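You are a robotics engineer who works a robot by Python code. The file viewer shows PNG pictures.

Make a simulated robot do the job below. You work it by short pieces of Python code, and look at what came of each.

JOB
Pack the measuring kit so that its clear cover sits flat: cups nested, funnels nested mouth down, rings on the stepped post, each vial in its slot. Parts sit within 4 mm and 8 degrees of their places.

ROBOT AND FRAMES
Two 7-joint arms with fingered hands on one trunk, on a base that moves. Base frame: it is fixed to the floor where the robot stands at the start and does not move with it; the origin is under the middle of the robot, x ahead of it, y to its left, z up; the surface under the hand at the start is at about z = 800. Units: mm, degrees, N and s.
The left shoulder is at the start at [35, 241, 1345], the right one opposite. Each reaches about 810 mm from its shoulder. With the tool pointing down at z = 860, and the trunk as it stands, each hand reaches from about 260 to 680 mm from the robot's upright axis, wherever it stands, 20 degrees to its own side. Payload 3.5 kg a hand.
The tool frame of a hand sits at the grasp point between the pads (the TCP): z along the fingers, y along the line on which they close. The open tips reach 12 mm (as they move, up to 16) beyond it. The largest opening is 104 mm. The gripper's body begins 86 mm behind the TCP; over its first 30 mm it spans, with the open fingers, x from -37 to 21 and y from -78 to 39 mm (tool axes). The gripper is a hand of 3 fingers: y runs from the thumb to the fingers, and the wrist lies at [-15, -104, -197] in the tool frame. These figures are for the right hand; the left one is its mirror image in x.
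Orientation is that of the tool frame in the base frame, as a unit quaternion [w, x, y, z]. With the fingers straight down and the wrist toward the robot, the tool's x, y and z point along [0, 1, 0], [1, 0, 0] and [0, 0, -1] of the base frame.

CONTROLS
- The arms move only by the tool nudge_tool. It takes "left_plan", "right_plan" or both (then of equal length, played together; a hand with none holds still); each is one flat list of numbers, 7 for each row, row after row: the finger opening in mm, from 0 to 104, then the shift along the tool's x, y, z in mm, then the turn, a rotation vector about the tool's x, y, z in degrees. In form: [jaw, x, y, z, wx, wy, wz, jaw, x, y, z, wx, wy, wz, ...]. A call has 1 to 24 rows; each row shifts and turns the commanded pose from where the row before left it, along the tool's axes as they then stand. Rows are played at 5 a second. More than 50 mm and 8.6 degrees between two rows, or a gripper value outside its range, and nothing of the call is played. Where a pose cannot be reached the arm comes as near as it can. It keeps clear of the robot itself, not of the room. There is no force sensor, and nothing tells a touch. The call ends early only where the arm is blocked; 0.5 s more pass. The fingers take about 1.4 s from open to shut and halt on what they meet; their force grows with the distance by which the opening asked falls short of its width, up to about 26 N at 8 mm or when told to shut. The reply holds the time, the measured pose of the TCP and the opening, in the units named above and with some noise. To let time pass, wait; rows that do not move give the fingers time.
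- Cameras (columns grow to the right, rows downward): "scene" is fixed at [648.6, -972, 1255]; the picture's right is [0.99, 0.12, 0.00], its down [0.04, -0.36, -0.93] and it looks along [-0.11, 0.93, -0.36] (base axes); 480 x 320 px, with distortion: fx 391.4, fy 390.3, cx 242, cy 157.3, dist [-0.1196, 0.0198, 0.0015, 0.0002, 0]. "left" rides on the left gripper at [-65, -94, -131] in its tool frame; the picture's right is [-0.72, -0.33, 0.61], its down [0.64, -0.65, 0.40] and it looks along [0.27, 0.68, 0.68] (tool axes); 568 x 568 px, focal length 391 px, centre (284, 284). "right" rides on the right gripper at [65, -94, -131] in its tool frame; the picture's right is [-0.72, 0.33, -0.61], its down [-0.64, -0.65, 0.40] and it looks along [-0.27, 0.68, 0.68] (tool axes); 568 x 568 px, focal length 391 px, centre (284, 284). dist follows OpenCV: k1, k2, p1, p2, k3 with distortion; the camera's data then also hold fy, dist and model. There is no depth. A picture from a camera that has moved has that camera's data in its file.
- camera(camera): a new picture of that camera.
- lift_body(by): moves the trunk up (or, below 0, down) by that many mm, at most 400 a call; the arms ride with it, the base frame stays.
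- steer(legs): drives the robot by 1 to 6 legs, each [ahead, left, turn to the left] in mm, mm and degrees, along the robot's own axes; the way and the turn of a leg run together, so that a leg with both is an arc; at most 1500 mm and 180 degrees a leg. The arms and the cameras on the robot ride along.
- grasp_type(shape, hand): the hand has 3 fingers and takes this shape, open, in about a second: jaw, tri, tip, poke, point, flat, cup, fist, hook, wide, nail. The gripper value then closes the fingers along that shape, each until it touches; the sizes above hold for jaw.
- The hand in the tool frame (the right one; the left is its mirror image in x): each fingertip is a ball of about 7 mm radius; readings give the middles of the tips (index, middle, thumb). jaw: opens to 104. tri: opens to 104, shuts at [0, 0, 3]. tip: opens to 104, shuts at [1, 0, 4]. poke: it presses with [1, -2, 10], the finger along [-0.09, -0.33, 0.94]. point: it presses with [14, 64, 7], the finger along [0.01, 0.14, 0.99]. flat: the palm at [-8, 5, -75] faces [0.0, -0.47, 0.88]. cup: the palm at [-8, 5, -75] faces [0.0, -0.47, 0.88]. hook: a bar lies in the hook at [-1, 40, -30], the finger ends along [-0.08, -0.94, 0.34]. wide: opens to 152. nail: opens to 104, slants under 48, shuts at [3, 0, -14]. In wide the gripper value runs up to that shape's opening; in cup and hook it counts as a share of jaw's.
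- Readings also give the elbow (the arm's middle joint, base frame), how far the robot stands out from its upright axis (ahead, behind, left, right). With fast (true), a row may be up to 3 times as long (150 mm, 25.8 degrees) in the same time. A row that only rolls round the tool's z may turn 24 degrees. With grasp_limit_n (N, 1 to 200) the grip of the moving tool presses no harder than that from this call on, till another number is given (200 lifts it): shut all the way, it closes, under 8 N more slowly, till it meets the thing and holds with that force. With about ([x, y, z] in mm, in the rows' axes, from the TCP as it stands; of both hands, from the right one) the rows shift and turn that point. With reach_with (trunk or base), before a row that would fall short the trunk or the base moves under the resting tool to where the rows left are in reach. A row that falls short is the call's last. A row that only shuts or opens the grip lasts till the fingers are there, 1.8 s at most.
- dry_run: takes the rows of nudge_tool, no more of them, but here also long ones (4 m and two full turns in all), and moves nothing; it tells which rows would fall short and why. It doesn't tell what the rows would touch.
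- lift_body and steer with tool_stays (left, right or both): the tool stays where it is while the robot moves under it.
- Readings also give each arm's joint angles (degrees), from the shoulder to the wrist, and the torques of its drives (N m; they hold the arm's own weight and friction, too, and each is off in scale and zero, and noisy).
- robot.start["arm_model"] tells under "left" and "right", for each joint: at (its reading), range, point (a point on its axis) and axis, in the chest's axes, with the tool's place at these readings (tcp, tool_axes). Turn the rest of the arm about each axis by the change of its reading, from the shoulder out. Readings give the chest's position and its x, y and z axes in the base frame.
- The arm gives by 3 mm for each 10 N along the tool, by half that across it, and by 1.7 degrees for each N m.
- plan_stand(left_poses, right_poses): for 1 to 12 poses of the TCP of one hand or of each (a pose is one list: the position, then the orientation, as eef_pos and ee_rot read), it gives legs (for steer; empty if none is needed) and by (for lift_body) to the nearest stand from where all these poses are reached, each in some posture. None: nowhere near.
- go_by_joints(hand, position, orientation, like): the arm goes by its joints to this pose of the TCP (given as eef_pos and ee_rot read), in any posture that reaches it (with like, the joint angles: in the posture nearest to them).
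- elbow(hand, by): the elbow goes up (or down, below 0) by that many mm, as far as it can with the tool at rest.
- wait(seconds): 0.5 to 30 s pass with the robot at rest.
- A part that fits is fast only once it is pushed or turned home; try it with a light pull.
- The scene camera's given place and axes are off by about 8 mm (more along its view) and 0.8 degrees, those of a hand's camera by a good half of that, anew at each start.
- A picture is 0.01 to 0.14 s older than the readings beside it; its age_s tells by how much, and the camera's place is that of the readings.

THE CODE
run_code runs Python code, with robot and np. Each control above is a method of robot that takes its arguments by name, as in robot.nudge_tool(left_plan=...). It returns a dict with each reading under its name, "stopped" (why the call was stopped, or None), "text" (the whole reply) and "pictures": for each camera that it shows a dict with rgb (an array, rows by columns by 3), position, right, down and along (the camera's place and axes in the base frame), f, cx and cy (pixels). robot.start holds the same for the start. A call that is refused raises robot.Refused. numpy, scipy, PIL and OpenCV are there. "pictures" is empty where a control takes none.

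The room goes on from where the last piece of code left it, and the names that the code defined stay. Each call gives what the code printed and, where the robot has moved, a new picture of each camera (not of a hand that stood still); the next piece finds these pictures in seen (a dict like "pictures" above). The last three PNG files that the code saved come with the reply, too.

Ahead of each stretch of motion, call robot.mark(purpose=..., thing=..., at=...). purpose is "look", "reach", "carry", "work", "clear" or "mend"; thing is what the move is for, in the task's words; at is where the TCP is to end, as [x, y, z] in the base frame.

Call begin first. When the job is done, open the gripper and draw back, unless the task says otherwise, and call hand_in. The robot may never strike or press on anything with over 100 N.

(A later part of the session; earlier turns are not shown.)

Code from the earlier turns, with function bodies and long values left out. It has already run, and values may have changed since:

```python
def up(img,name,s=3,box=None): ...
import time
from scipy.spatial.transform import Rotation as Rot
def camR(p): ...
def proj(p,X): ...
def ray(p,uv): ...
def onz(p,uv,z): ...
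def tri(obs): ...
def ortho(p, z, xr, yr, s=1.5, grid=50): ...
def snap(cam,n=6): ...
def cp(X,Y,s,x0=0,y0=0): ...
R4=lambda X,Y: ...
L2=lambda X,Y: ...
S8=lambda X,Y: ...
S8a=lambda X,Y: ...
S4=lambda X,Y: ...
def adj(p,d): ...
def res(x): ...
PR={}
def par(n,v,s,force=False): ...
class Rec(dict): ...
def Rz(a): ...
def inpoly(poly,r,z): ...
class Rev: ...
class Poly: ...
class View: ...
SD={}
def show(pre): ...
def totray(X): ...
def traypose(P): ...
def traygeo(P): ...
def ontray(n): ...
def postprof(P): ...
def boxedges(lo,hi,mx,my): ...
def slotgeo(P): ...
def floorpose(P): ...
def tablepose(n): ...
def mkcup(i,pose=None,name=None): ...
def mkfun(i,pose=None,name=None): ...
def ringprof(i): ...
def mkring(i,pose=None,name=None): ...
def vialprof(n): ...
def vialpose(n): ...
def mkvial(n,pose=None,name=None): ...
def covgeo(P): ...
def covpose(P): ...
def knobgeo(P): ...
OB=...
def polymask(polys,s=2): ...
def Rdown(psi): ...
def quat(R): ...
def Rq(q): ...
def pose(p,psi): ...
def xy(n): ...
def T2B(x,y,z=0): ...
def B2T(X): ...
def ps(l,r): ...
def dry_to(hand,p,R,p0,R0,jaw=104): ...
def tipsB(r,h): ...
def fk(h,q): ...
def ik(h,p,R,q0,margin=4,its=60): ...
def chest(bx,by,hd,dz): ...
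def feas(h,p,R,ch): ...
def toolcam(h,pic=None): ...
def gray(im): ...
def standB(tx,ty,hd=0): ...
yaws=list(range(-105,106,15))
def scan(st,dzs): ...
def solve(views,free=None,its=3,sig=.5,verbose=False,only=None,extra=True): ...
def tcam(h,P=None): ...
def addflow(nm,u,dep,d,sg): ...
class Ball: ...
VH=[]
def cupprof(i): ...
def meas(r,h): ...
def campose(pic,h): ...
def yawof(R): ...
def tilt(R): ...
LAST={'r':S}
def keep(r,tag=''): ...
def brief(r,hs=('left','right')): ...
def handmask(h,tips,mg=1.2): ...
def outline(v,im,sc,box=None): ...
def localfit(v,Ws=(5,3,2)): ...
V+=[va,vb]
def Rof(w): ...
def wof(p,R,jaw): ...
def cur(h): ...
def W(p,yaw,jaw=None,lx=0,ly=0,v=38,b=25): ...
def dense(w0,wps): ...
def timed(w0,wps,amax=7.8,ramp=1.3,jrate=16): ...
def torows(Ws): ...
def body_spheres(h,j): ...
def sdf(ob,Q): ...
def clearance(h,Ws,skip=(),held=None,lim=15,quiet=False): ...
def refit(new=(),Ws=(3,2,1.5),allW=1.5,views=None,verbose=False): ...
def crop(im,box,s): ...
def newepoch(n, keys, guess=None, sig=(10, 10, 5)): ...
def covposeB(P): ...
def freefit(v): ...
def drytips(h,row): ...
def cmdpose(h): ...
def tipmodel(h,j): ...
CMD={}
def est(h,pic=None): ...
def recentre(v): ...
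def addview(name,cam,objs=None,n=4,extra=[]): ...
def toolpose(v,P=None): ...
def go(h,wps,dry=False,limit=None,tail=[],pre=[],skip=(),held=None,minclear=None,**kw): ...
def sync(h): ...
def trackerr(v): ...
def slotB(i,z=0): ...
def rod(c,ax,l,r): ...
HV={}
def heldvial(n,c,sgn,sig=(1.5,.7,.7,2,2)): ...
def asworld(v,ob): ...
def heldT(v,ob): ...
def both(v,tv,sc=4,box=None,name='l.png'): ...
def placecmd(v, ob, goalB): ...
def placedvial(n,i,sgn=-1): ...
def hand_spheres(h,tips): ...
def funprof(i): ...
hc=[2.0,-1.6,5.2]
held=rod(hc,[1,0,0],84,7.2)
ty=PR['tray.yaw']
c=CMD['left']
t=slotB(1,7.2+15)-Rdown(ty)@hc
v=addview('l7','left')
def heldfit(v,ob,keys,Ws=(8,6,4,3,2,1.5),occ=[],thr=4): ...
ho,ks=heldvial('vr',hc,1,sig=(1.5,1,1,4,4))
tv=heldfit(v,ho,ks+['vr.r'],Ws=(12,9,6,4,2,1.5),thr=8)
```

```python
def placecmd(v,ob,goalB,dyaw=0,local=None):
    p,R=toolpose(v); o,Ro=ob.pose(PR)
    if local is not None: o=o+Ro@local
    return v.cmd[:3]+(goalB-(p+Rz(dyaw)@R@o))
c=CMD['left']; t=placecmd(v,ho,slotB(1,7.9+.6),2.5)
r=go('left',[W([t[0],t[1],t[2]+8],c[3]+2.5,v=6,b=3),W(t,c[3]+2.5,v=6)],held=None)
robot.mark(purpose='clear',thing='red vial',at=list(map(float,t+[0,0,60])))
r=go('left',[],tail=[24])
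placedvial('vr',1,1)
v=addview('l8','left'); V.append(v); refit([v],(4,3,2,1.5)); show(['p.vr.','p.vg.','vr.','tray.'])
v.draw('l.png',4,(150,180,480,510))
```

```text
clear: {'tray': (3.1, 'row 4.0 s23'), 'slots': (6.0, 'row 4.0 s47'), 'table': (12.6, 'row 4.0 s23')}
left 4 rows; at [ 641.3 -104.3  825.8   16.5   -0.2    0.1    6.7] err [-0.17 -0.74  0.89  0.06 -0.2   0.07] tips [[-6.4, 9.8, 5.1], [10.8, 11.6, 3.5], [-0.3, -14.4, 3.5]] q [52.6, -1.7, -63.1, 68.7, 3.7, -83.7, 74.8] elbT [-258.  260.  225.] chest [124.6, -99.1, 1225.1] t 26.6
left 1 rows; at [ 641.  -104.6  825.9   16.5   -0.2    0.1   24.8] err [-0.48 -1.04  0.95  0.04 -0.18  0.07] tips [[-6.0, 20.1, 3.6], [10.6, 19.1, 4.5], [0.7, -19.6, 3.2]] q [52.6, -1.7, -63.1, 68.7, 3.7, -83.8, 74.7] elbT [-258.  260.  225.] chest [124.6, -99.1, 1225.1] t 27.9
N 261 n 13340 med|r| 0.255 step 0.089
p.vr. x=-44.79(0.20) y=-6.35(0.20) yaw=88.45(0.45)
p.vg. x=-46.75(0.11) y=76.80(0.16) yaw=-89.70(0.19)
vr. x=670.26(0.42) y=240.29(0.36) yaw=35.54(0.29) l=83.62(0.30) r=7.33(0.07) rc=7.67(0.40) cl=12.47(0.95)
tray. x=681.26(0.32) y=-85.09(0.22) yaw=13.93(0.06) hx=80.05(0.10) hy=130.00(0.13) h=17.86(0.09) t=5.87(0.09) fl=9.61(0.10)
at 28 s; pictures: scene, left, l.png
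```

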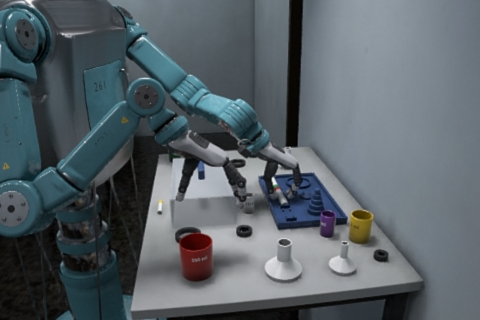

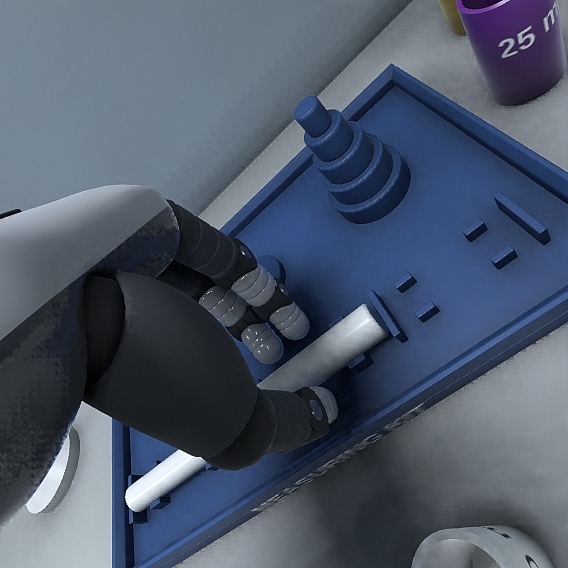

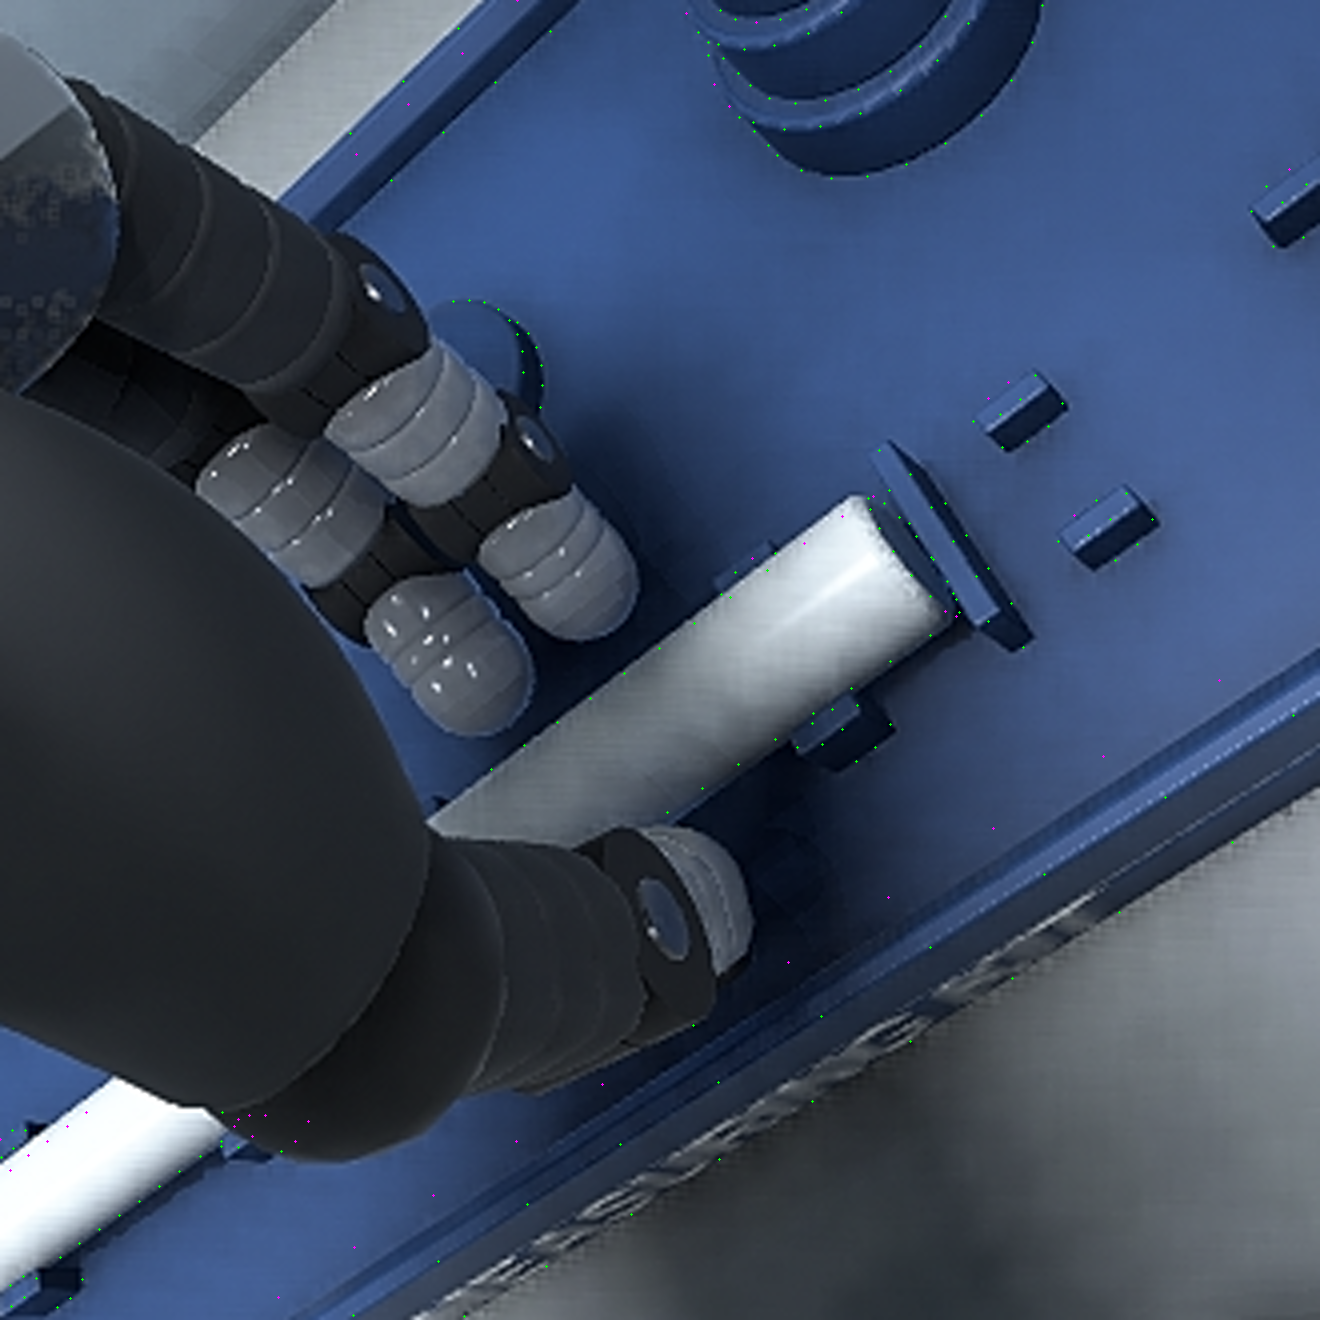

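```python
TK=[('right','c5',(-259,-252),[62,130],[0,15,30,45]),('right','seat',(20,80),[75,150],[0,15,30,45]),('left','seat',(20,80),[75,150],[-45,-30,-15,0]),
('left','c4',(-261,247),[58,150],[-60,-45,-30,-15,0]),('right','c3',(83,-188),[54,130],[-60]),('left','c2',(-318,329),[50,130],[-75,-60,-45,-30]),('right','c1',(21,-161),[46],[0]),('right','c0',(-132,-39),[42,140],[60,75]),
('left','f0',(-216,343),[45,100],[-45,-30,-15,0]),('right','f1',(12,-280),[50],[0]),('left','f2',(26,229),[52],[-15,0]),('right','f3',(-100,-272),[55],[0,15]),('left','cone',(22,0),[58,130],[-30,-15,0]),('right','cone',(22,0),[62,130],[0,15,30]),
('right','r4',(-275,-135),[12,100],[0,15]),('left','r3',(-122,264),[12],[-30,-15,0]),('left','r2',(-63,335),[12],[-30,-15,0]),('right','r1',(-155,-132),[12],[0,15]),('right','r0',(98,-262),[12],[-65]),('right','post',(22,-79),[20],[0,15]),('left','post',(22,-79),[32],[-45,-30,-15]),
('right','vy',(-343,6),[12,60],[2]),('right','vys',(-46,-81),[22],[0]),('left','cov',(-239,29),[92,110],[0]),('left','covw',(-130,200),[130,185],[0]),('left','covp',(0,0),[102,185],[0])]
Q0=[[20,35,-25,100,15,-80,30],[50,0,-55,75,0,-85,60],[45,45,-20,80,70,-75,-50]]
def feas2(h,p,R,ch):
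    o,Rc=ch
    for q0 in Q0:
        q,e,pts=ik(h,(np.asarray(p)-o)@Rc,Rc.T@R,q0,margin=3,its=30)
        if e<1: return True
    return False
def evalstand(tx,tyy,hd,dz):
    ch=chest(*standB(tx,tyy,hd),dz); bad=[]
    for h,n,(x,y),zs,yws in TK:
        if not any(all(feas2(h,T2B(x,y,z),Rdown(PR['tray.yaw']+ya),ch) for z in zs) for ya in yws): bad.append(h[0]+':'+n)
    return bad
t0=time.time()
for dz in(-90,-120):
  for tyy in(-20,20):
    for hd in(-7,0,7): print(dz,tyy,hd,evalstand(-580,tyy,hd,dz))
print(time.time()-t0)
```

```text
-90 -20 -7 ['r:seat', 'r:c3', 'r:r0']
-90 -20 0 ['r:c3', 'r:r4', 'r:r0']
-90 -20 7 ['r:c5', 'r:r4', 'r:r0', 'l:post']
-90 20 -7 ['l:c4', 'r:c3', 'r:r0']
-90 20 0 ['r:c3', 'r:r4', 'r:r0', 'l:post']
-90 20 7 ['r:r4', 'r:r0', 'l:post']
-120 -20 -7 ['r:seat', 'l:c4', 'r:c3', 'r:r4', 'r:r0']
-120 -20 0 ['r:c5', 'r:c3', 'r:r4', 'r:r0']
-120 -20 7 ['r:c5', 'r:r4']
-120 20 -7 ['l:c4', 'r:c3', 'r:r4', 'r:r0']
-120 20 0 ['r:r4', 'r:r0']
-120 20 7 ['r:c5', 'r:r4', 'l:post']
9.04677152633667
at 28 s; pictures: none, as the robot has not moved
```

```python
st2=standB(-580,15,0); print(st2); ch=chest(*st2,-120)
for h,n,(x,y),zs in[('right','c5',(-259,-252),[62,100,145]),('right','r4',(-275,-135),[12,50,90]),('left','c4',(-261,247),[58,100,145]),('left','c2',(-318,329),[50,90,130]),('left','f0',(-216,343),[45,100]),('right','c3',(83,-188),[54,130]),('right','vy',(-343,6),[12,50]),('left','cov',(-239,29),[92,120]),('right','seat',(20,80),[75,150]),('left','post',(22,-79),[32,90])]:
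    print(h[0],n,*[f'z{z} |'+''.join(('o' if ya else '0') if feas2(h,T2B(x,y,z),Rdown(14+ya),ch) else '.' for ya in yaws) for z in zs])
# hover over the orange cup as it will be after the drive
b0=np.array(LAST['r']['robot x, y, heading']); print(b0)
hv=Rz(-st2[2])@(np.array([*xy('c4'),0])-[st2[0],st2[1],0])+[b0[0],b0[1],905]; print(hv)
c=CMD['left']; wps=[W(c[:3]+[0,0,50],c[3],26,v=20,b=35),W([560,40,915],-12,50,b=60),W(hv,-55,72)]
Ws=go('left',wps,dry=True); print(Ws.round(0))
```

```text
(np.float64(114.71175028557514), np.float64(-210.1935930914426), np.float64(13.933726665309848))
r c5 z62 |.ooo.....oooooo z100 |..o.......ooooo z145 |...........oooo
r r4 z12 |..ooooo0ooooooo z50 |..ooooo...ooooo z90 |...oo......oooo
l c4 z58 |oooooo....oooo. z100 |oooo.......oo.. z145 |oooo...........
l c2 z50 |oooooo.......oo z90 |ooooo.......... z130 |oooo...........
l f0 z45 |ooooooo0ooooooo z100 |ooooooo0o.oooo.
r c3 z54 |...oooo0ooo.... z130 |...oooo0oooo...
r vy z12 |...oooo0ooooooo z50 |....ooo0ooooooo
l cov z92 |ooooooo0oo..... z120 |ooooooo0oo.....
r seat z75 |......o0oooo... z150 |.....oo0ooooo..
l post z32 |....ooo0....... z90 |...oooo0.......
[  86.9 -100.    -0. ]
[406.00181482 131.03846129 905.        ]
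clear: {'tray': (2.7, 'row 0.0 s23'), 'slots': (8.7, 'row 0.0 s47'), 'vr': (3.7, 'row 0.0 s79'), 'table': (12.3, 'row 0.0 s23')}
DRY 13 every row is in reach
[[ 641. -104.  825.   16.    0.    0.   24.]
 [ 641. -104.  833.   16.    0.    0.   24.]
 [ 641. -103.  853.   16.    0.    0.   25.]
 [ 635.  -93.  874.   14.    0.    0.   28.]
 [ 619.  -63.  886.    8.    0.    0.   33.]
 [ 600.  -30.  895.    2.    0.    0.   38.]
 [ 581.    2.  904.   -5.    0.    0.   44.]
 [ 557.   32.  910.  -12.    0.    0.   49.]
 [ 530.   56.  912.  -20.    0.    0.   54.]
 [ 502.   74.  911.  -28.    0.    0.   58.]
 [ 473.   91.  909.  -36.    0.    0.   62.]
 [ 445.  108.  908.  -44.    0.    0.   66.]
 [ 417.  125.  906.  -52.    0.    0.   70.]
 [ 406.  131.  905.  -55.    0.    0.   72.]]
at 28 s; pictures: scene
```

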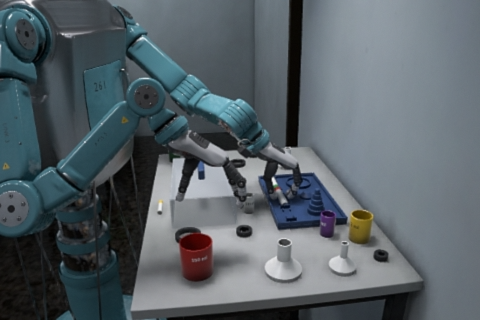

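```python
wps[-1]=W(hv,-60,72)
robot.mark(purpose='clear',thing='red vial',at=list(map(float,hv)))
r=go('left',wps,minclear=0)
robot.mark(purpose='reach',thing='red cup',at=[*map(float,xy('c5')),866.])
r=keep(robot.steer(legs=[[12,-113,13.9]]),'steer'); brief(r); print(B2T(r['robot x, y, heading'][:2]))
sync('left'); sync('right')
va=addview('r3','right'); vb=addview('l9','left'); V+=[va,vb]
def refit(new=(),Ws=(3,2,1.5),views=None,verbose=False):
    vs=views or V
    for W_ in Ws:
        for v in new: v.measure(W_)
        solve(vs+VH,its=1,verbose=verbose,sig=max(.5,W_/3) if W_>3 else .5)
    solve(vs+VH,its=1,verbose=True)
refit([va,vb],(5,3,2,1.5)); show(['right.','left.','table.','tray.','c5.','c4.','v.r3.','v.l9.'])
va.draw('r.png',2.5); vb.draw('l.png',2.5)
```

```text
clear: {'tray': (2.7, 'row 0.0 s23'), 'slots': (8.7, 'row 0.0 s47'), 'vr': (3.7, 'row 0.0 s79'), 'table': (12.3, 'row 0.0 s23')}
left 14 rows; at [405.1 130.2 904.5 -60.   -0.2  -0.1  73.7] err [-0.89 -0.81 -0.51  0.02 -0.24 -0.14] tips [[-5.5, 42.2, 4.2], [11.3, 42.7, 4.5], [-0.5, -42.9, 3.6]] q [33.4, 81.7, -53.9, 136.7, 69.8, -40.7, -7.4] elbT [-353.  624.  372.] chest [124.7, -99.1, 1224.7] t 31.1
left [365.1  89.3 905.4] T [-264.9  245.4  104.4] yaw -45.8 tilt [-0.   0.1] w 74.7 q [33.6, 81.6, -53.8, 136.8, 69.6, -41.4, -7.1] elb [-480.  549.  369.]
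right [ 570.5 -319.6  915.5] T [-164.  -200.9  114.5] yaw 14.0 tilt [0. 0.] w 103.5 q [14.7, 24.9, -16.6, 134.3, 12.7, -98.6, 29.0] elb [-457. -346.  153.]
base [108.1, -215.4, 14.2] chest [149.4, -203.8, 1225.1] pitch 6.4 t 32.8
[-587.67089859   11.53889764    0.        ]
cmd left [365.45  88.85 904.85 -45.82   0.13  -0.08  72.  ]
cmd right [ 570.82 -319.29  915.66   13.97    0.      0.    104.  ]
N 273 n 15602 med|r| 0.257 step 0.168
right. tx=0.97(0.33) ty=-1.46(0.26) tz=0.58(0.58) rx=-0.09(0.05) ry=0.26(0.05) rz=-0.11(0.06)
left. tx=-0.99(0.29) ty=-1.10(0.26) tz=5.05(0.47) rx=-0.22(0.04) ry=0.11(0.04) rz=0.30(0.04)
table. z=801.01(0.50)
tray. x=681.24(0.32) y=-85.10(0.20) yaw=13.94(0.06) hx=80.03(0.09) hy=130.00(0.12) h=17.88(0.08) t=5.83(0.09) fl=9.62(0.09)
c5. x=490.82(0.48) y=-391.73(0.40) r=29.89(0.09) h=65.12(0.17) rb=29.89(0.13)
c4. x=368.86(0.32) y=90.96(0.30) r=26.38(0.06) h=61.14(0.24) rb=26.30(0.09)
v.r3. tx=-0.13(0.31) ty=0.07(0.30) tz=0.39(0.28) rx=-0.02(0.05) ry=0.02(0.05) rz=0.02(0.04)
v.l9. tx=0.08(0.27) ty=-0.15(0.27) tz=0.44(0.26) rx=-0.04(0.03) ry=0.03(0.04) rz=0.08(0.03)
at 33 s; pictures: scene, right, left, r.png, l.png
```

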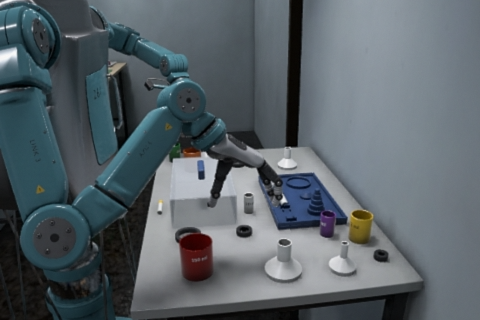

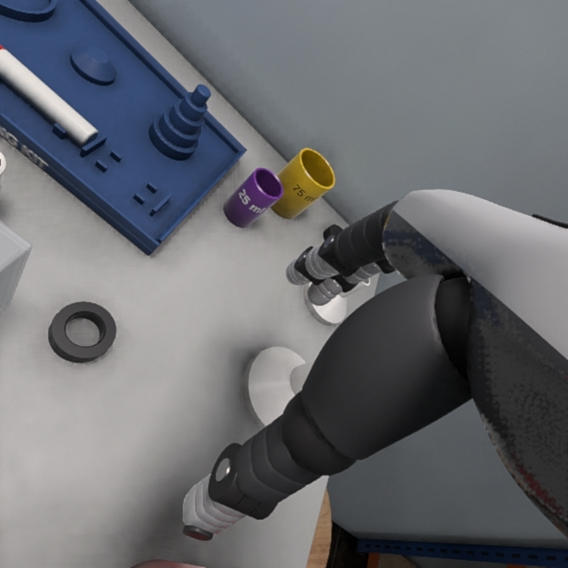

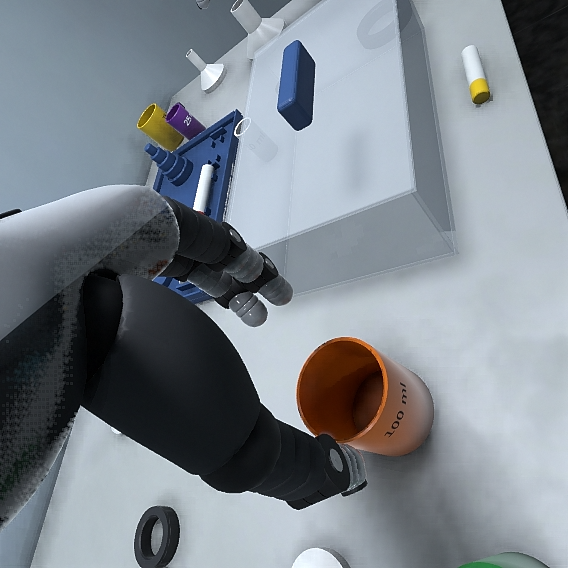

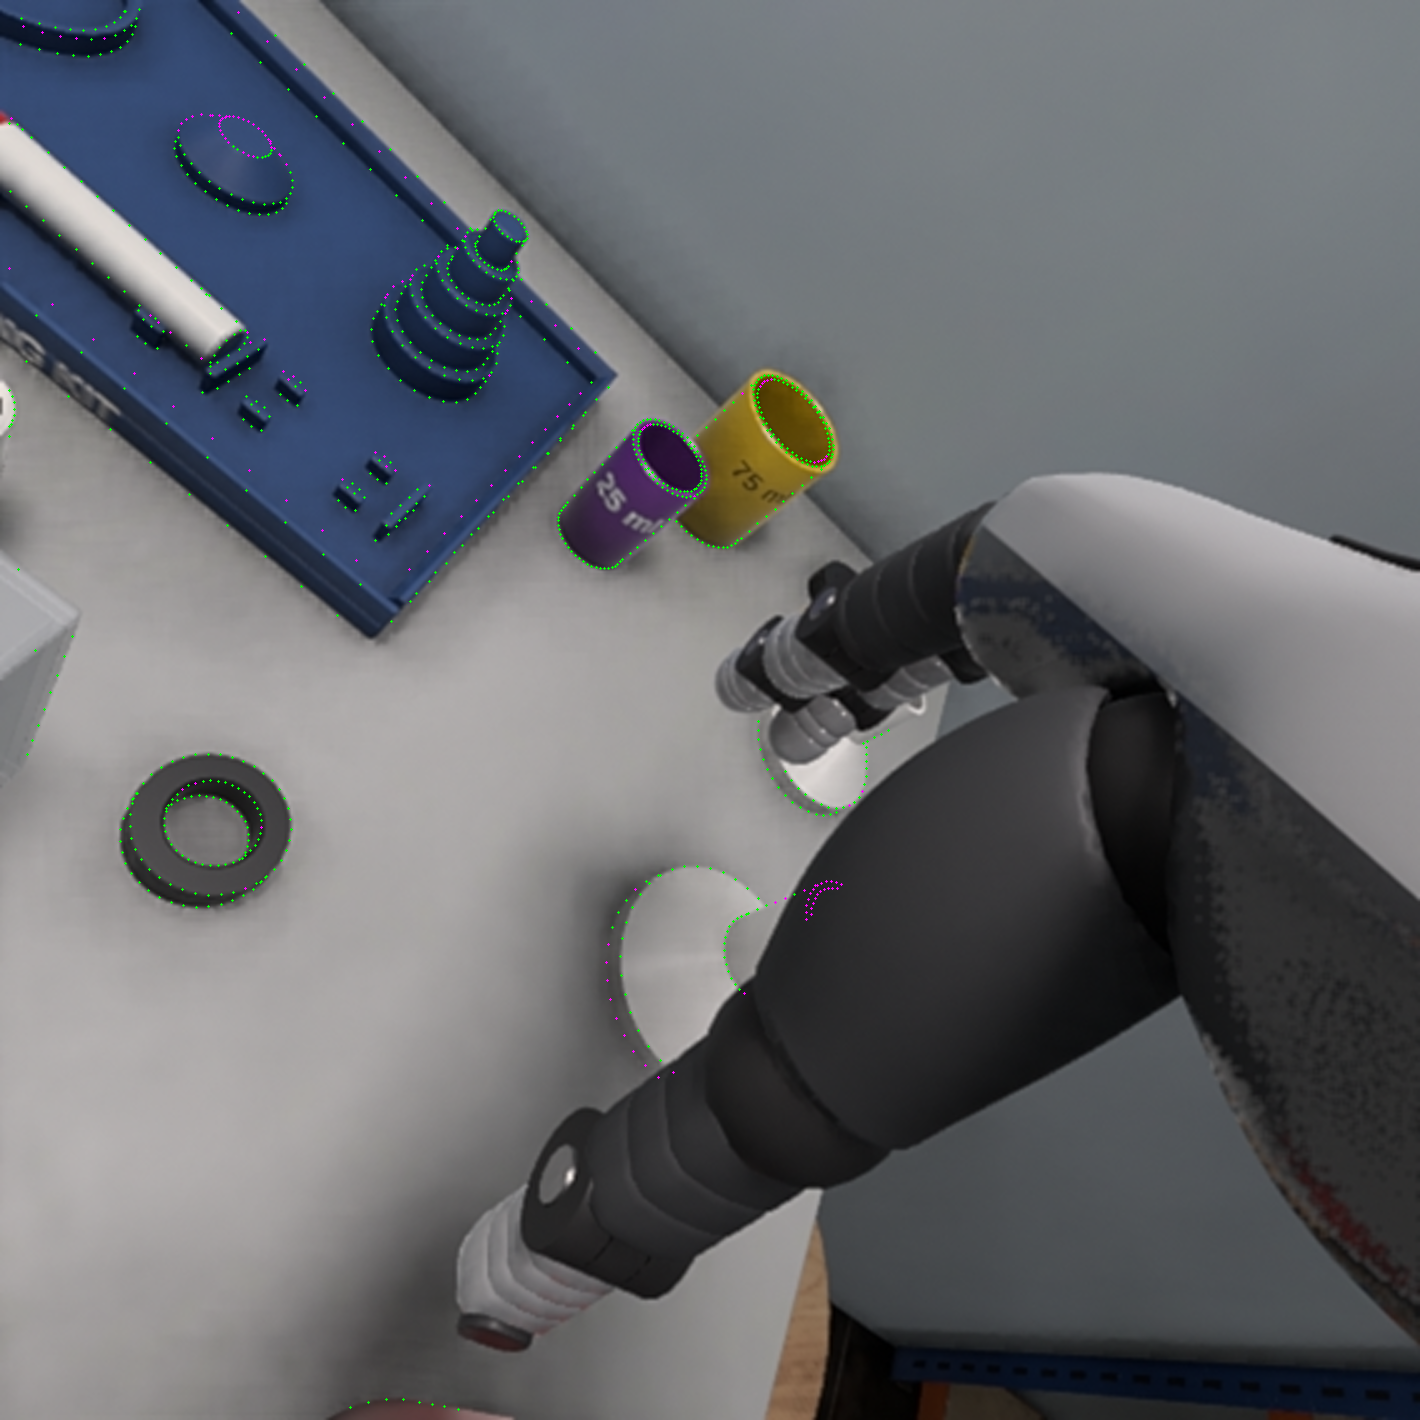

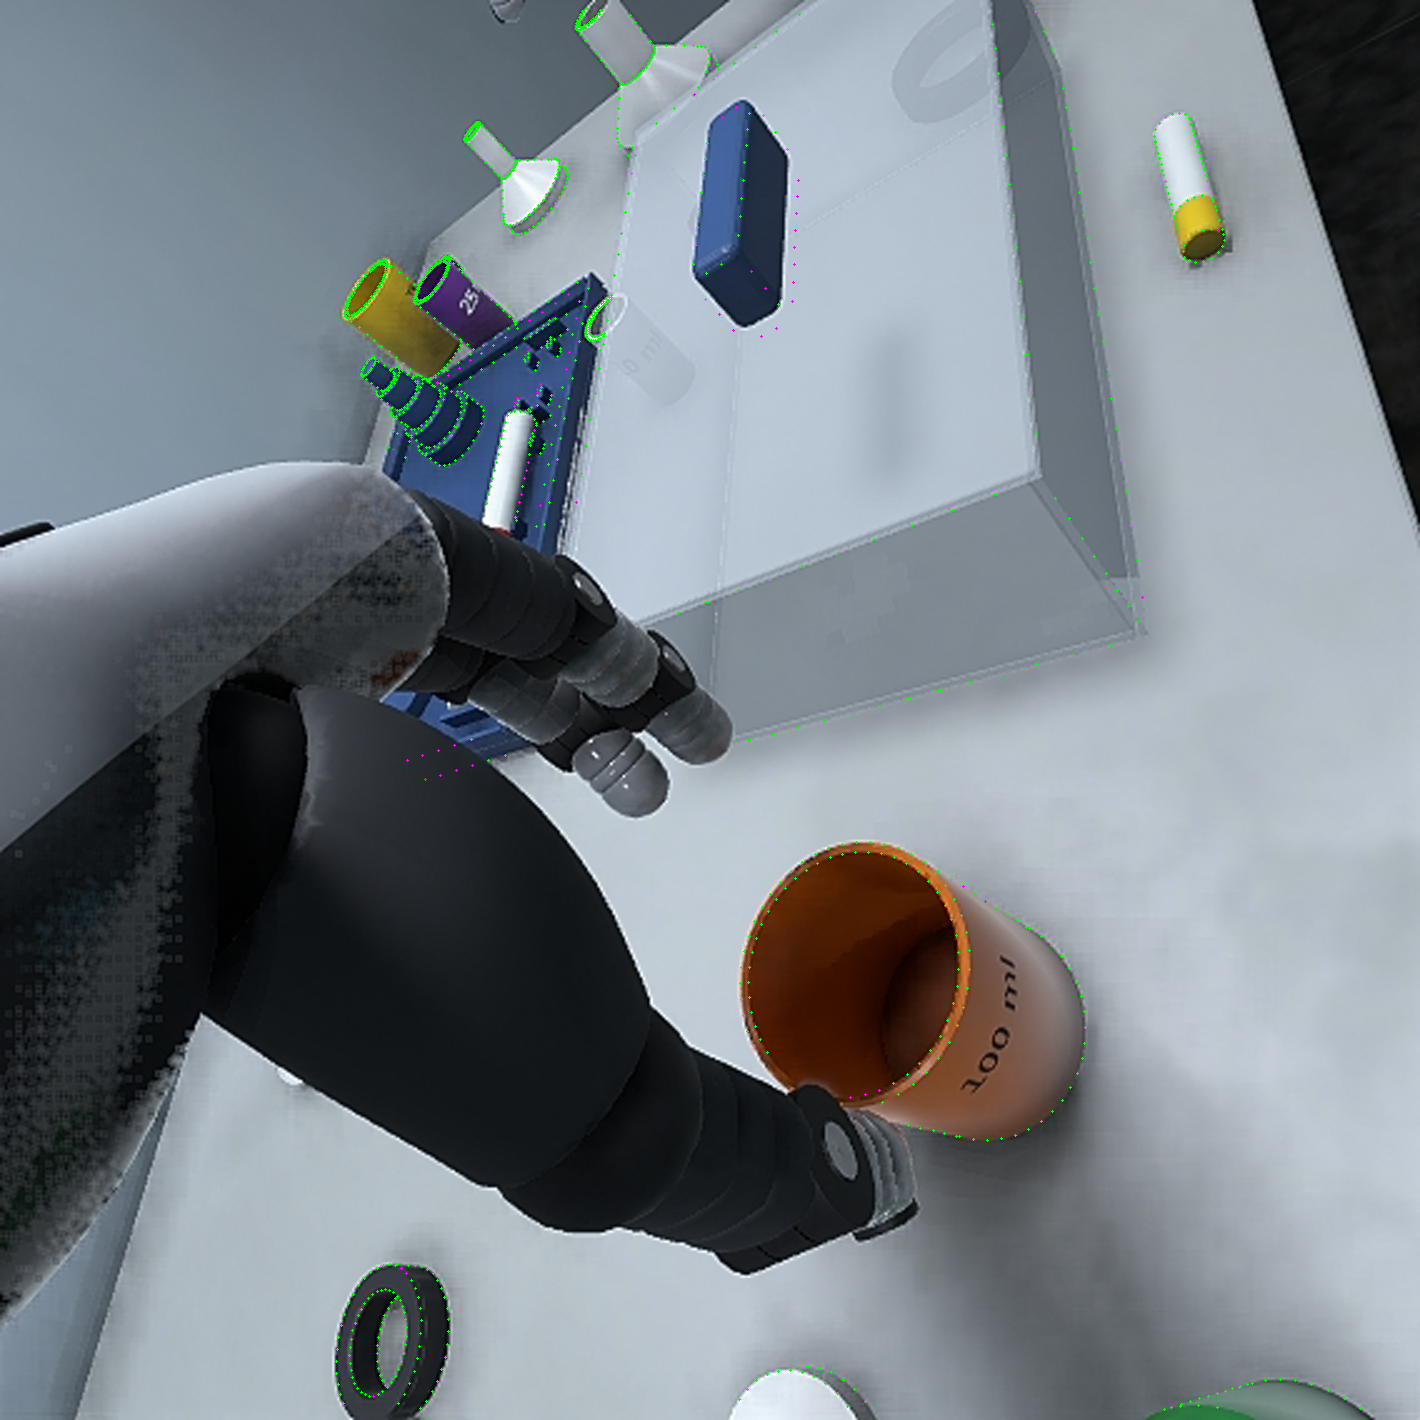

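```python
par('cup.r0',11.7,.3,True); par('cup.dr',3.66,.1,True); par('cup.t',2.1,.1,True); par('cup.h0',45,1,True); par('cup.dh',4.05,.3,True)
def cr(i,P=None): P=P or PR; return P['cup.r0']+i*P['cup.dr']
def chh(i,P=None): P=P or PR; return P['cup.h0']+i*P['cup.dh']
def cupprof(i):
    def f(P):
        r=cr(i,P);h=chh(i,P);t=P['cup.t']; return [(0,0),(r,0),(r,h),(r-t,h),(r-t,3),(0,3)]
    return f
for i in range(6): OB[f'c{i}'].prof=cupprof(i)
par('vr.r',7.9,.05,True); par('vr.rc',8,.05,True); par('vg.r',6.85,.08,True); par('vg.rc',6.9,.08,True); par('vy.r',5.8,.2,True); par('vy.rc',5.9,.2,True); par('vy.l',53.6,1,True)
for W_ in(2.5,1.5):
    for u in V: u.measure(W_)
    solve(V+VH,its=2,verbose=True)
show(['cup.','table.','tray.','seat.','vy.','c5.','c4.','c3.'])
def gtarget(h,n,z,yaw,off=(1.5,.3)):
    sg=1 if h=='left' else -1
    return np.array([*xy(n),PR['table.z']+z])-Rdown(yaw)@[sg*off[0],off[1],0]
y5=62; t=gtarget('right','c5',chh(5)-5,y5)
wps=[W(t+[10,8,40],y5-5,84,b=15),W(t+[0,0,24],y5,82,v=20)]
Ws=go('right',wps,dry=True); print(Ws.round(0))
```

```text
N 259 n 16120 med|r| 0.28 step 0.613
N 259 n 15642 med|r| 0.252 step 0.141
cup. t=2.08(0.03) r0=11.85(0.03) dr=3.62(0.01) h0=45.03(0.08) dh=4.01(0.03)
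table. z=800.97(0.50)
tray. x=681.35(0.31) y=-85.12(0.20) yaw=13.95(0.06) hx=80.05(0.09) hy=130.05(0.11) h=17.88(0.08) t=5.69(0.09) fl=9.49(0.08)
seat. x=21.07(0.12) y=80.56(0.10) ri=31.73(0.07) ro=34.97(0.03) h=6.00(0.10)
vy. x=346.56(0.38) y=-163.08(0.37) yaw=105.23(0.25) l=53.94(0.43) r=5.40(0.08) rc=5.83(0.11) cl=13.09(0.59)
c5. x=490.82(0.48) y=-391.93(0.38) r=29.89(0.09) h=65.12(0.17) rb=29.89(0.13)
c4. x=368.86(0.32) y=91.05(0.30) r=26.38(0.06) h=61.14(0.24) rb=26.30(0.09)
c3. x=808.51(0.47) y=-248.98(0.31) r=20.61(0.10) h=57.61(0.15) rb=21.98(0.13)
clear: {}
DRY 8 every row is in reach
[[ 571. -319.  916.   14.    0.    0.  104.]
 [ 566. -324.  915.   17.    0.    0.  103.]
 [ 554. -334.  912.   24.    0.    0.   99.]
 [ 542. -345.  910.   31.    0.    0.   96.]
 [ 529. -357.  907.   39.    0.    0.   92.]
 [ 517. -368.  905.   46.    0.    0.   89.]
 [ 505. -379.  902.   54.    0.    0.   85.]
 [ 493. -389.  891.   60.    0.    0.   83.]
 [ 489. -391.  885.   62.    0.    0.   82.]]
at 33 s; pictures: scene
```

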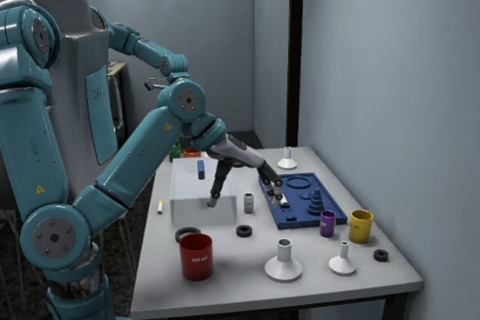

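```python
def look(name,h,W0=(5,3,2,1.5),draw=True,sh=[]):
    v=addview(name,h); V.append(v); refit([v],W0); print('track',trackerr(v).round(2)); show(sh)
    if draw: v.draw(h[0]+'.png',2)
    return v
r=go('right',wps,minclear=3)
v=look('r4','right',sh=['c5.','right.','table.','cup.'])
```

```text
clear: {}
right 8 rows; at [ 488.4 -391.1  885.    62.    -0.2    0.2   87.6] err [-0.91  0.4  -0.06 -0.01 -0.18  0.22] tips [[6.1, 47.2, 6.1], [-10.9, 47.9, 3.9], [0.1, -48.6, 2.1]] q [-14.5, 49.1, 6.9, 135.3, 62.0, -68.9, -18.9] elbT [-567. -455.  230.] chest [149.6, -204.6, 1226.6] t 34.9
N 265 n 16678 med|r| 0.253 step 0.072
track [-0.5   0.35  0.2  -0.15 -0.2   0.16]
c5. x=490.96(0.41) y=-392.17(0.29) r=29.89(0.09) h=65.12(0.17) rb=29.89(0.13)
right. tx=0.88(0.31) ty=-1.60(0.25) tz=0.54(0.54) rx=-0.14(0.04) ry=0.29(0.05) rz=-0.12(0.05)
table. z=800.82(0.49)
cup. t=2.08(0.03) r0=11.87(0.03) dr=3.62(0.01) h0=45.08(0.07) dh=4.00(0.02)
at 35 s; pictures: scene, right, r.png
```

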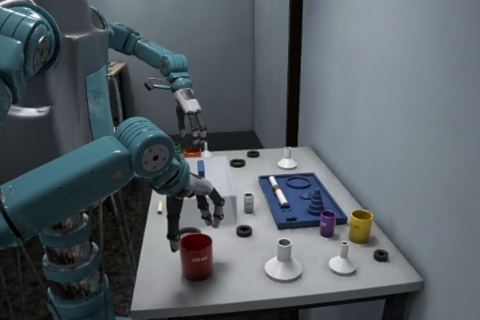

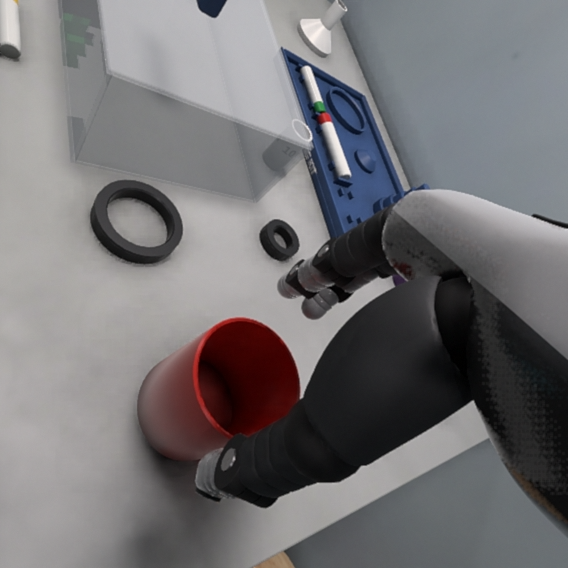

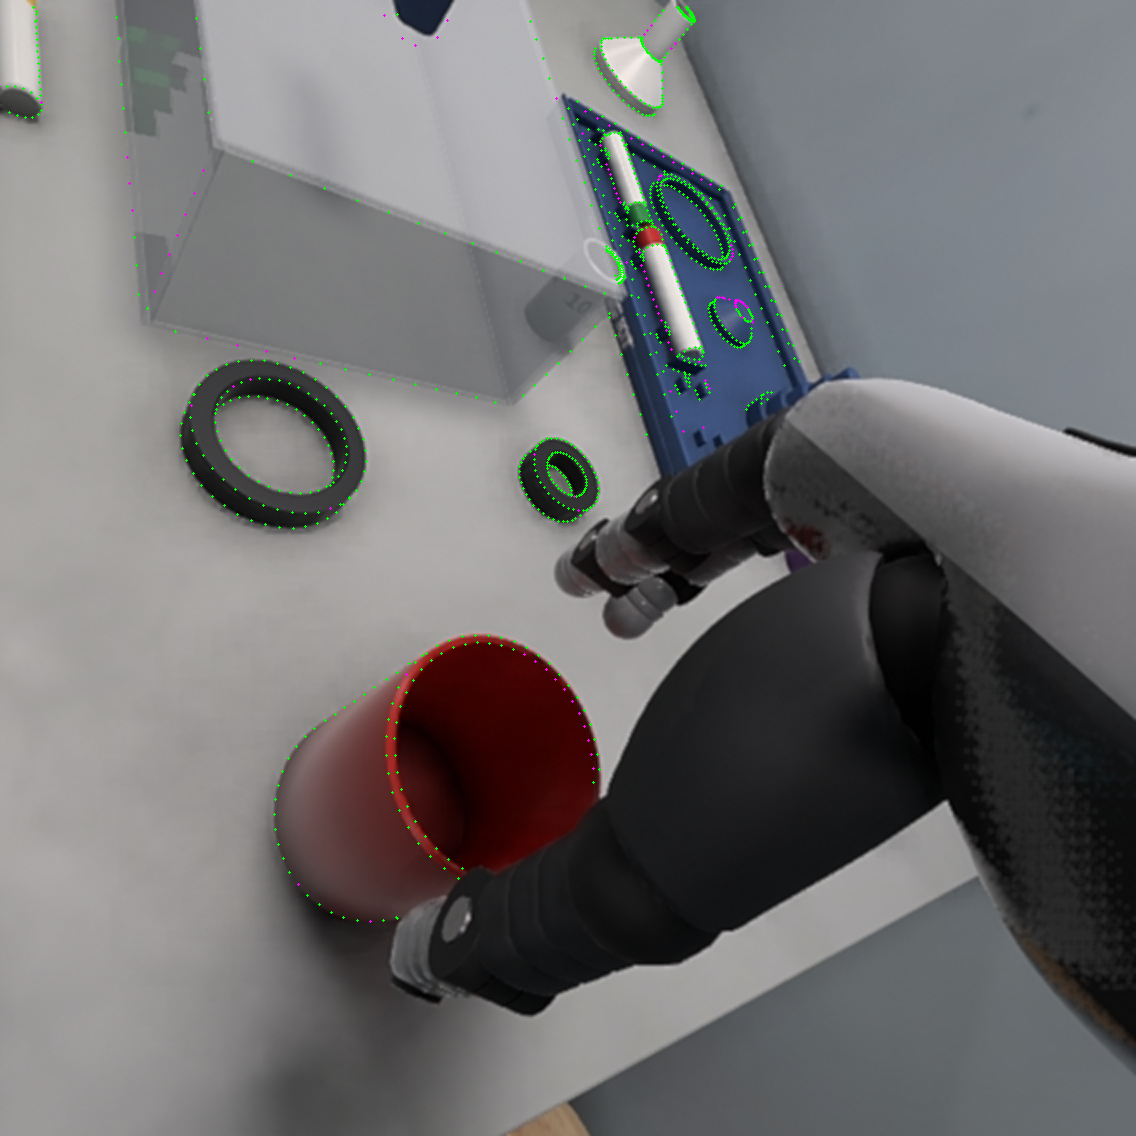

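```python
def heldrev(n,mk,i,c,sig=(1.5,1.5,.7,1.5,1.5),ztop=0):
    # c: tool-frame place of the axis point at height ztop of the thing
    ks=[f'h.{n}.{k}' for k in('x','y','z','a','b')]
    for k,v,s in zip(ks,[*c,0,0],sig): par(k,v,s,True)
    def ps(P):
        R=Rot.from_rotvec(np.radians([P[ks[3]],P[ks[4]],0])).as_matrix()@np.diag([1,-1,-1.]); return np.array([P[k] for k in ks[:3]])-R[:,2]*ztop,R
    return mk(i,ps,'held'),ks
def grab(h,v,n,z,yaw,jaw,limit=8,kz=.4,off=(1.5,.3),lx=0,ly=0):
    e=trackerr(v)[:3]; t=gtarget(h,n,z,yaw,off)-e*[.7,.7,kz]
    r=go(h,[W(t+[0,0,10],yaw,jaw,v=20,b=6,lx=lx,ly=ly),W(t,yaw,jaw,v=8,lx=lx,ly=ly)],skip=(n,),tail=[jaw,0],limit=limit)
    return r
def inhand(name,h,n,mk,i,ztop,guess=None,sig=(1.5,1.5,.7,1.5,1.5),Ws=(8,6,4,3,2,1.5),world=True):
    v=addview(name,h)
    if guess is None:
        p,R=est(h,None); guess=(np.array([*xy(n),PR['table.z']+ztop])-p)@R
    ho,ks=heldrev(n,mk,i,guess,sig,ztop); print('guess',np.round(guess,1)); tv=heldfit(v,ho,ks,Ws); v.objs=v.objs+[asworld(v,ho)]
    if world: V.append(v); refit([v],(4,3,2,1.5)); print('track',trackerr(v).round(2))
    both(v,tv,name=h[0]+'.png',sc=3,box=(100,140,500,560) if h=='left' else (68,140,468,560)); return v,ho,ks
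r=grab('right',v,'c5',chh(5)-4,y5,76); OB.pop('c5')
v,ho,ks=inhand('r5','right','c5',mkcup,5,chh(5))
```

```text
clear: {}
right 5 rows; at [ 490.3 -392.4  862.6   62.    -0.1    0.3   56.8] err [ 0.47 -0.44  0.81 -0.05 -0.12  0.31] tips [[5.7, 33.3, 4.2], [-10.3, 31.9, 4.3], [-0.4, -38.7, 3.0]] q [-15.2, 47.1, 5.1, 132.4, 60.2, -66.9, -22.1] elbT [-573. -451.  222.] chest [150.3, -202.6, 1224.6] t 37.3
guess [-0.4  0.5 -3.3]
held h.c5.x=-0.56(0.12) h.c5.y=-2.87(0.27) h.c5.z=-3.18(0.43) h.c5.a=0.13(0.18) h.c5.b=-0.24(0.14)
N 271 n 17577 med|r| 0.256 step 0.059
track [ 0.2  -0.29  0.68 -0.03 -0.06  0.36]
at 37 s; pictures: scene, right, r.png
```

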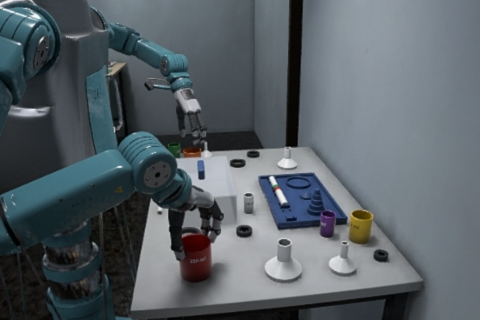

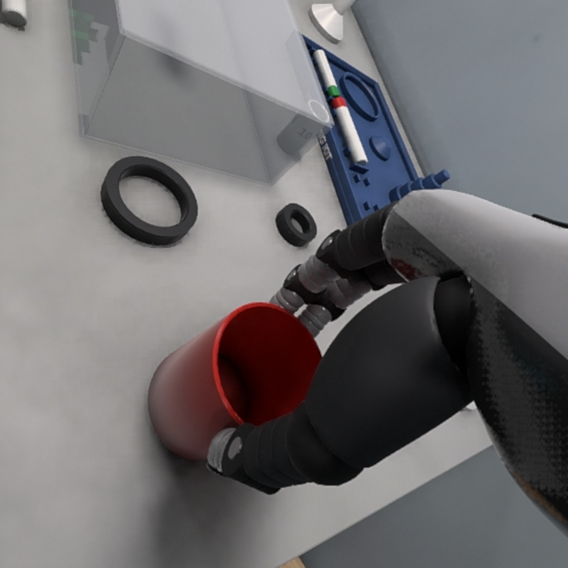

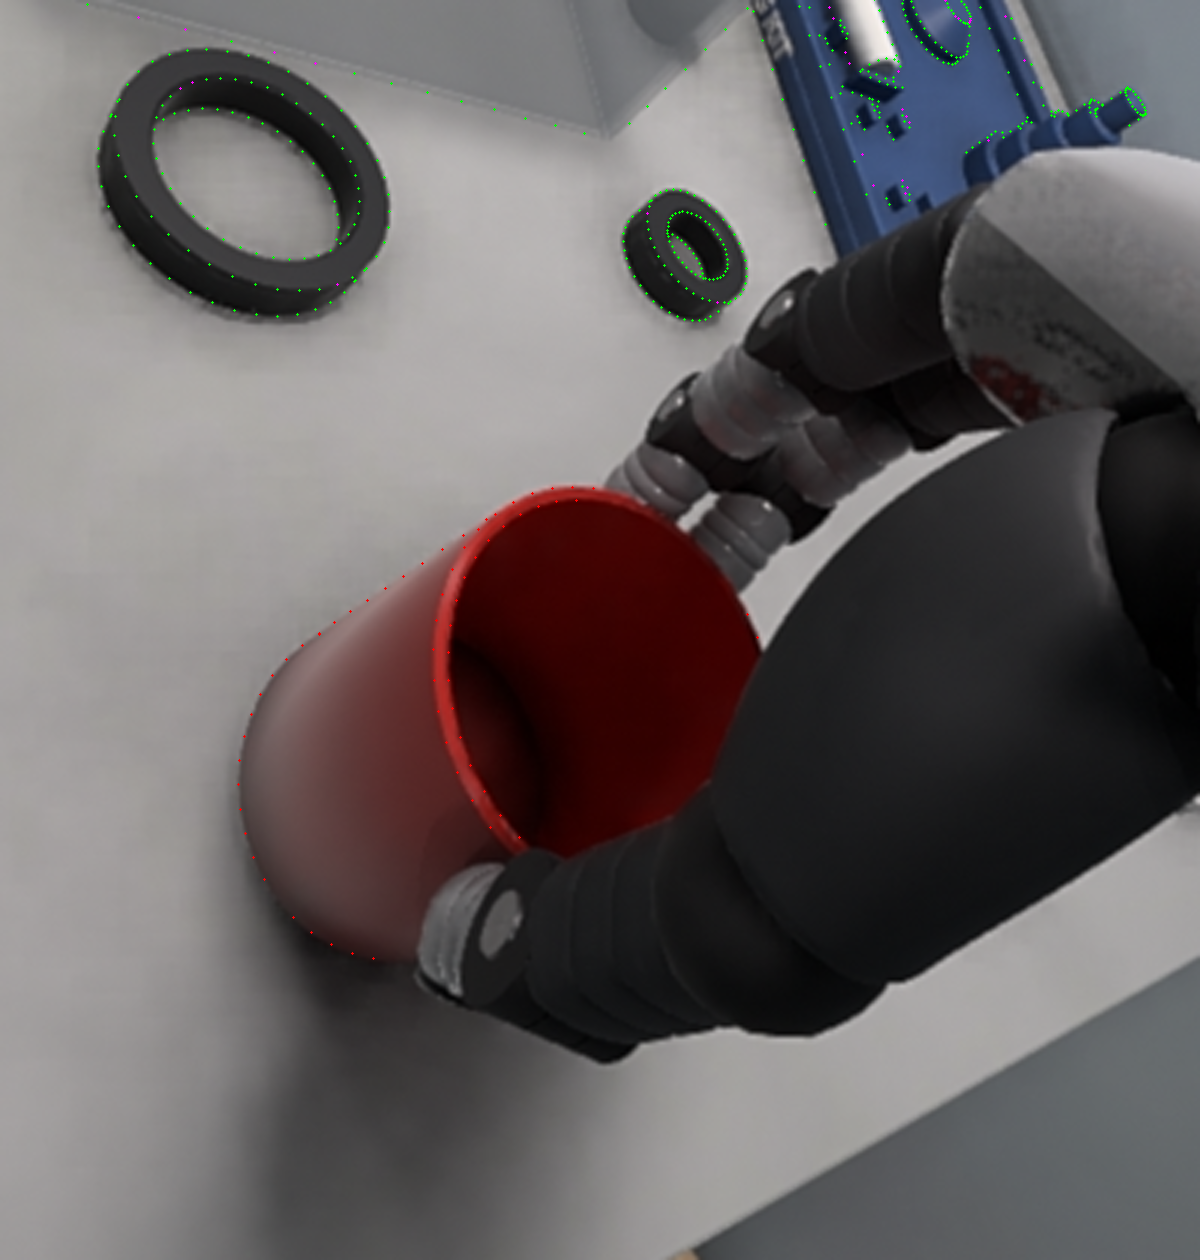

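```python
def heldspheres(ho):
    pr=np.array(ho.prof(PR)); o,R=ho.pose(PR); L=[]
    for (r_,z) in {(round(a,1),round(b,1)) for a,b in pr if a>1}:
        for th in np.linspace(0,6.283,16,endpoint=False): L.append([*(o+R@[r_*np.cos(th),r_*np.sin(th),z]),0.])
    return np.array(L)
def onfloor(n,z=0): return T2B(PR[n+'.x'],PR[n+'.y'],PR['tray.fl']+z)
def tcpfor(ho,goal,yaw): return goal-Rdown(yaw)@ho.pose(PR)[0]
c=CMD['right']; yp=44; t=tcpfor(ho,onfloor('seat',14),yp); z0=c[2]
robot.mark(purpose='carry',thing='red cup',at=list(map(float,t-[0,0,14])))
wps=[W(c[:3]+[4,4,30],c[3],v=16,b=20),W(T2B(-120,-140,125),54,v=40,b=70),W(t+[-6,-8,32],yp,v=40,b=22),W(t,yp,v=14)]
r=go('right',wps,held=heldspheres(ho),minclear=3)
g=[PR[k] for k in ks[:3]]
v,ho,ks=inhand('r6','right','c5',mkcup,5,chh(5),guess=g); print(heldT(v,ho),B2T(onfloor('seat')))
```

```text
clear: {'tray': (13.9, 'row 16.0 s151'), 'seat': (8.0, 'row 16.0 s151'), 'table': (-1.0, 'row 0.0 s151')}
right 16 rows; at [684.9   0.8 887.   44.2  -0.2   0.   52.5] err [ 0.75 -0.08  0.75  0.19 -0.16  0.02] tips [[6.1, 32.4, 3.9], [-11.6, 31.4, 3.6], [-0.8, -36.6, 3.2]] q [65.2, -5.1, -58.4, 53.5, 33.0, -59.6, 20.0] elbT [-262. -174.  279.] chest [150.3, -202.6, 1225.0] t 40.9
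guess [-0.6 -2.9 -3.2]
held h.c5.x=-0.54(0.12) h.c5.y=-2.26(0.25) h.c5.z=-3.76(0.39) h.c5.a=0.56(0.16) h.c5.b=-0.58(0.13)
N 277 n 17981 med|r| 0.256 step 0.048
track [ 1.01  0.22  1.29  0.25 -0.2   0.06]
(array([22.68383623, 80.43186618, 25.4705286 ]), array([0.00089597, 0.01098243, 0.99993929])) [21.52245582 80.54863394  9.51332859]
at 41 s; pictures: scene, right, r.png
```

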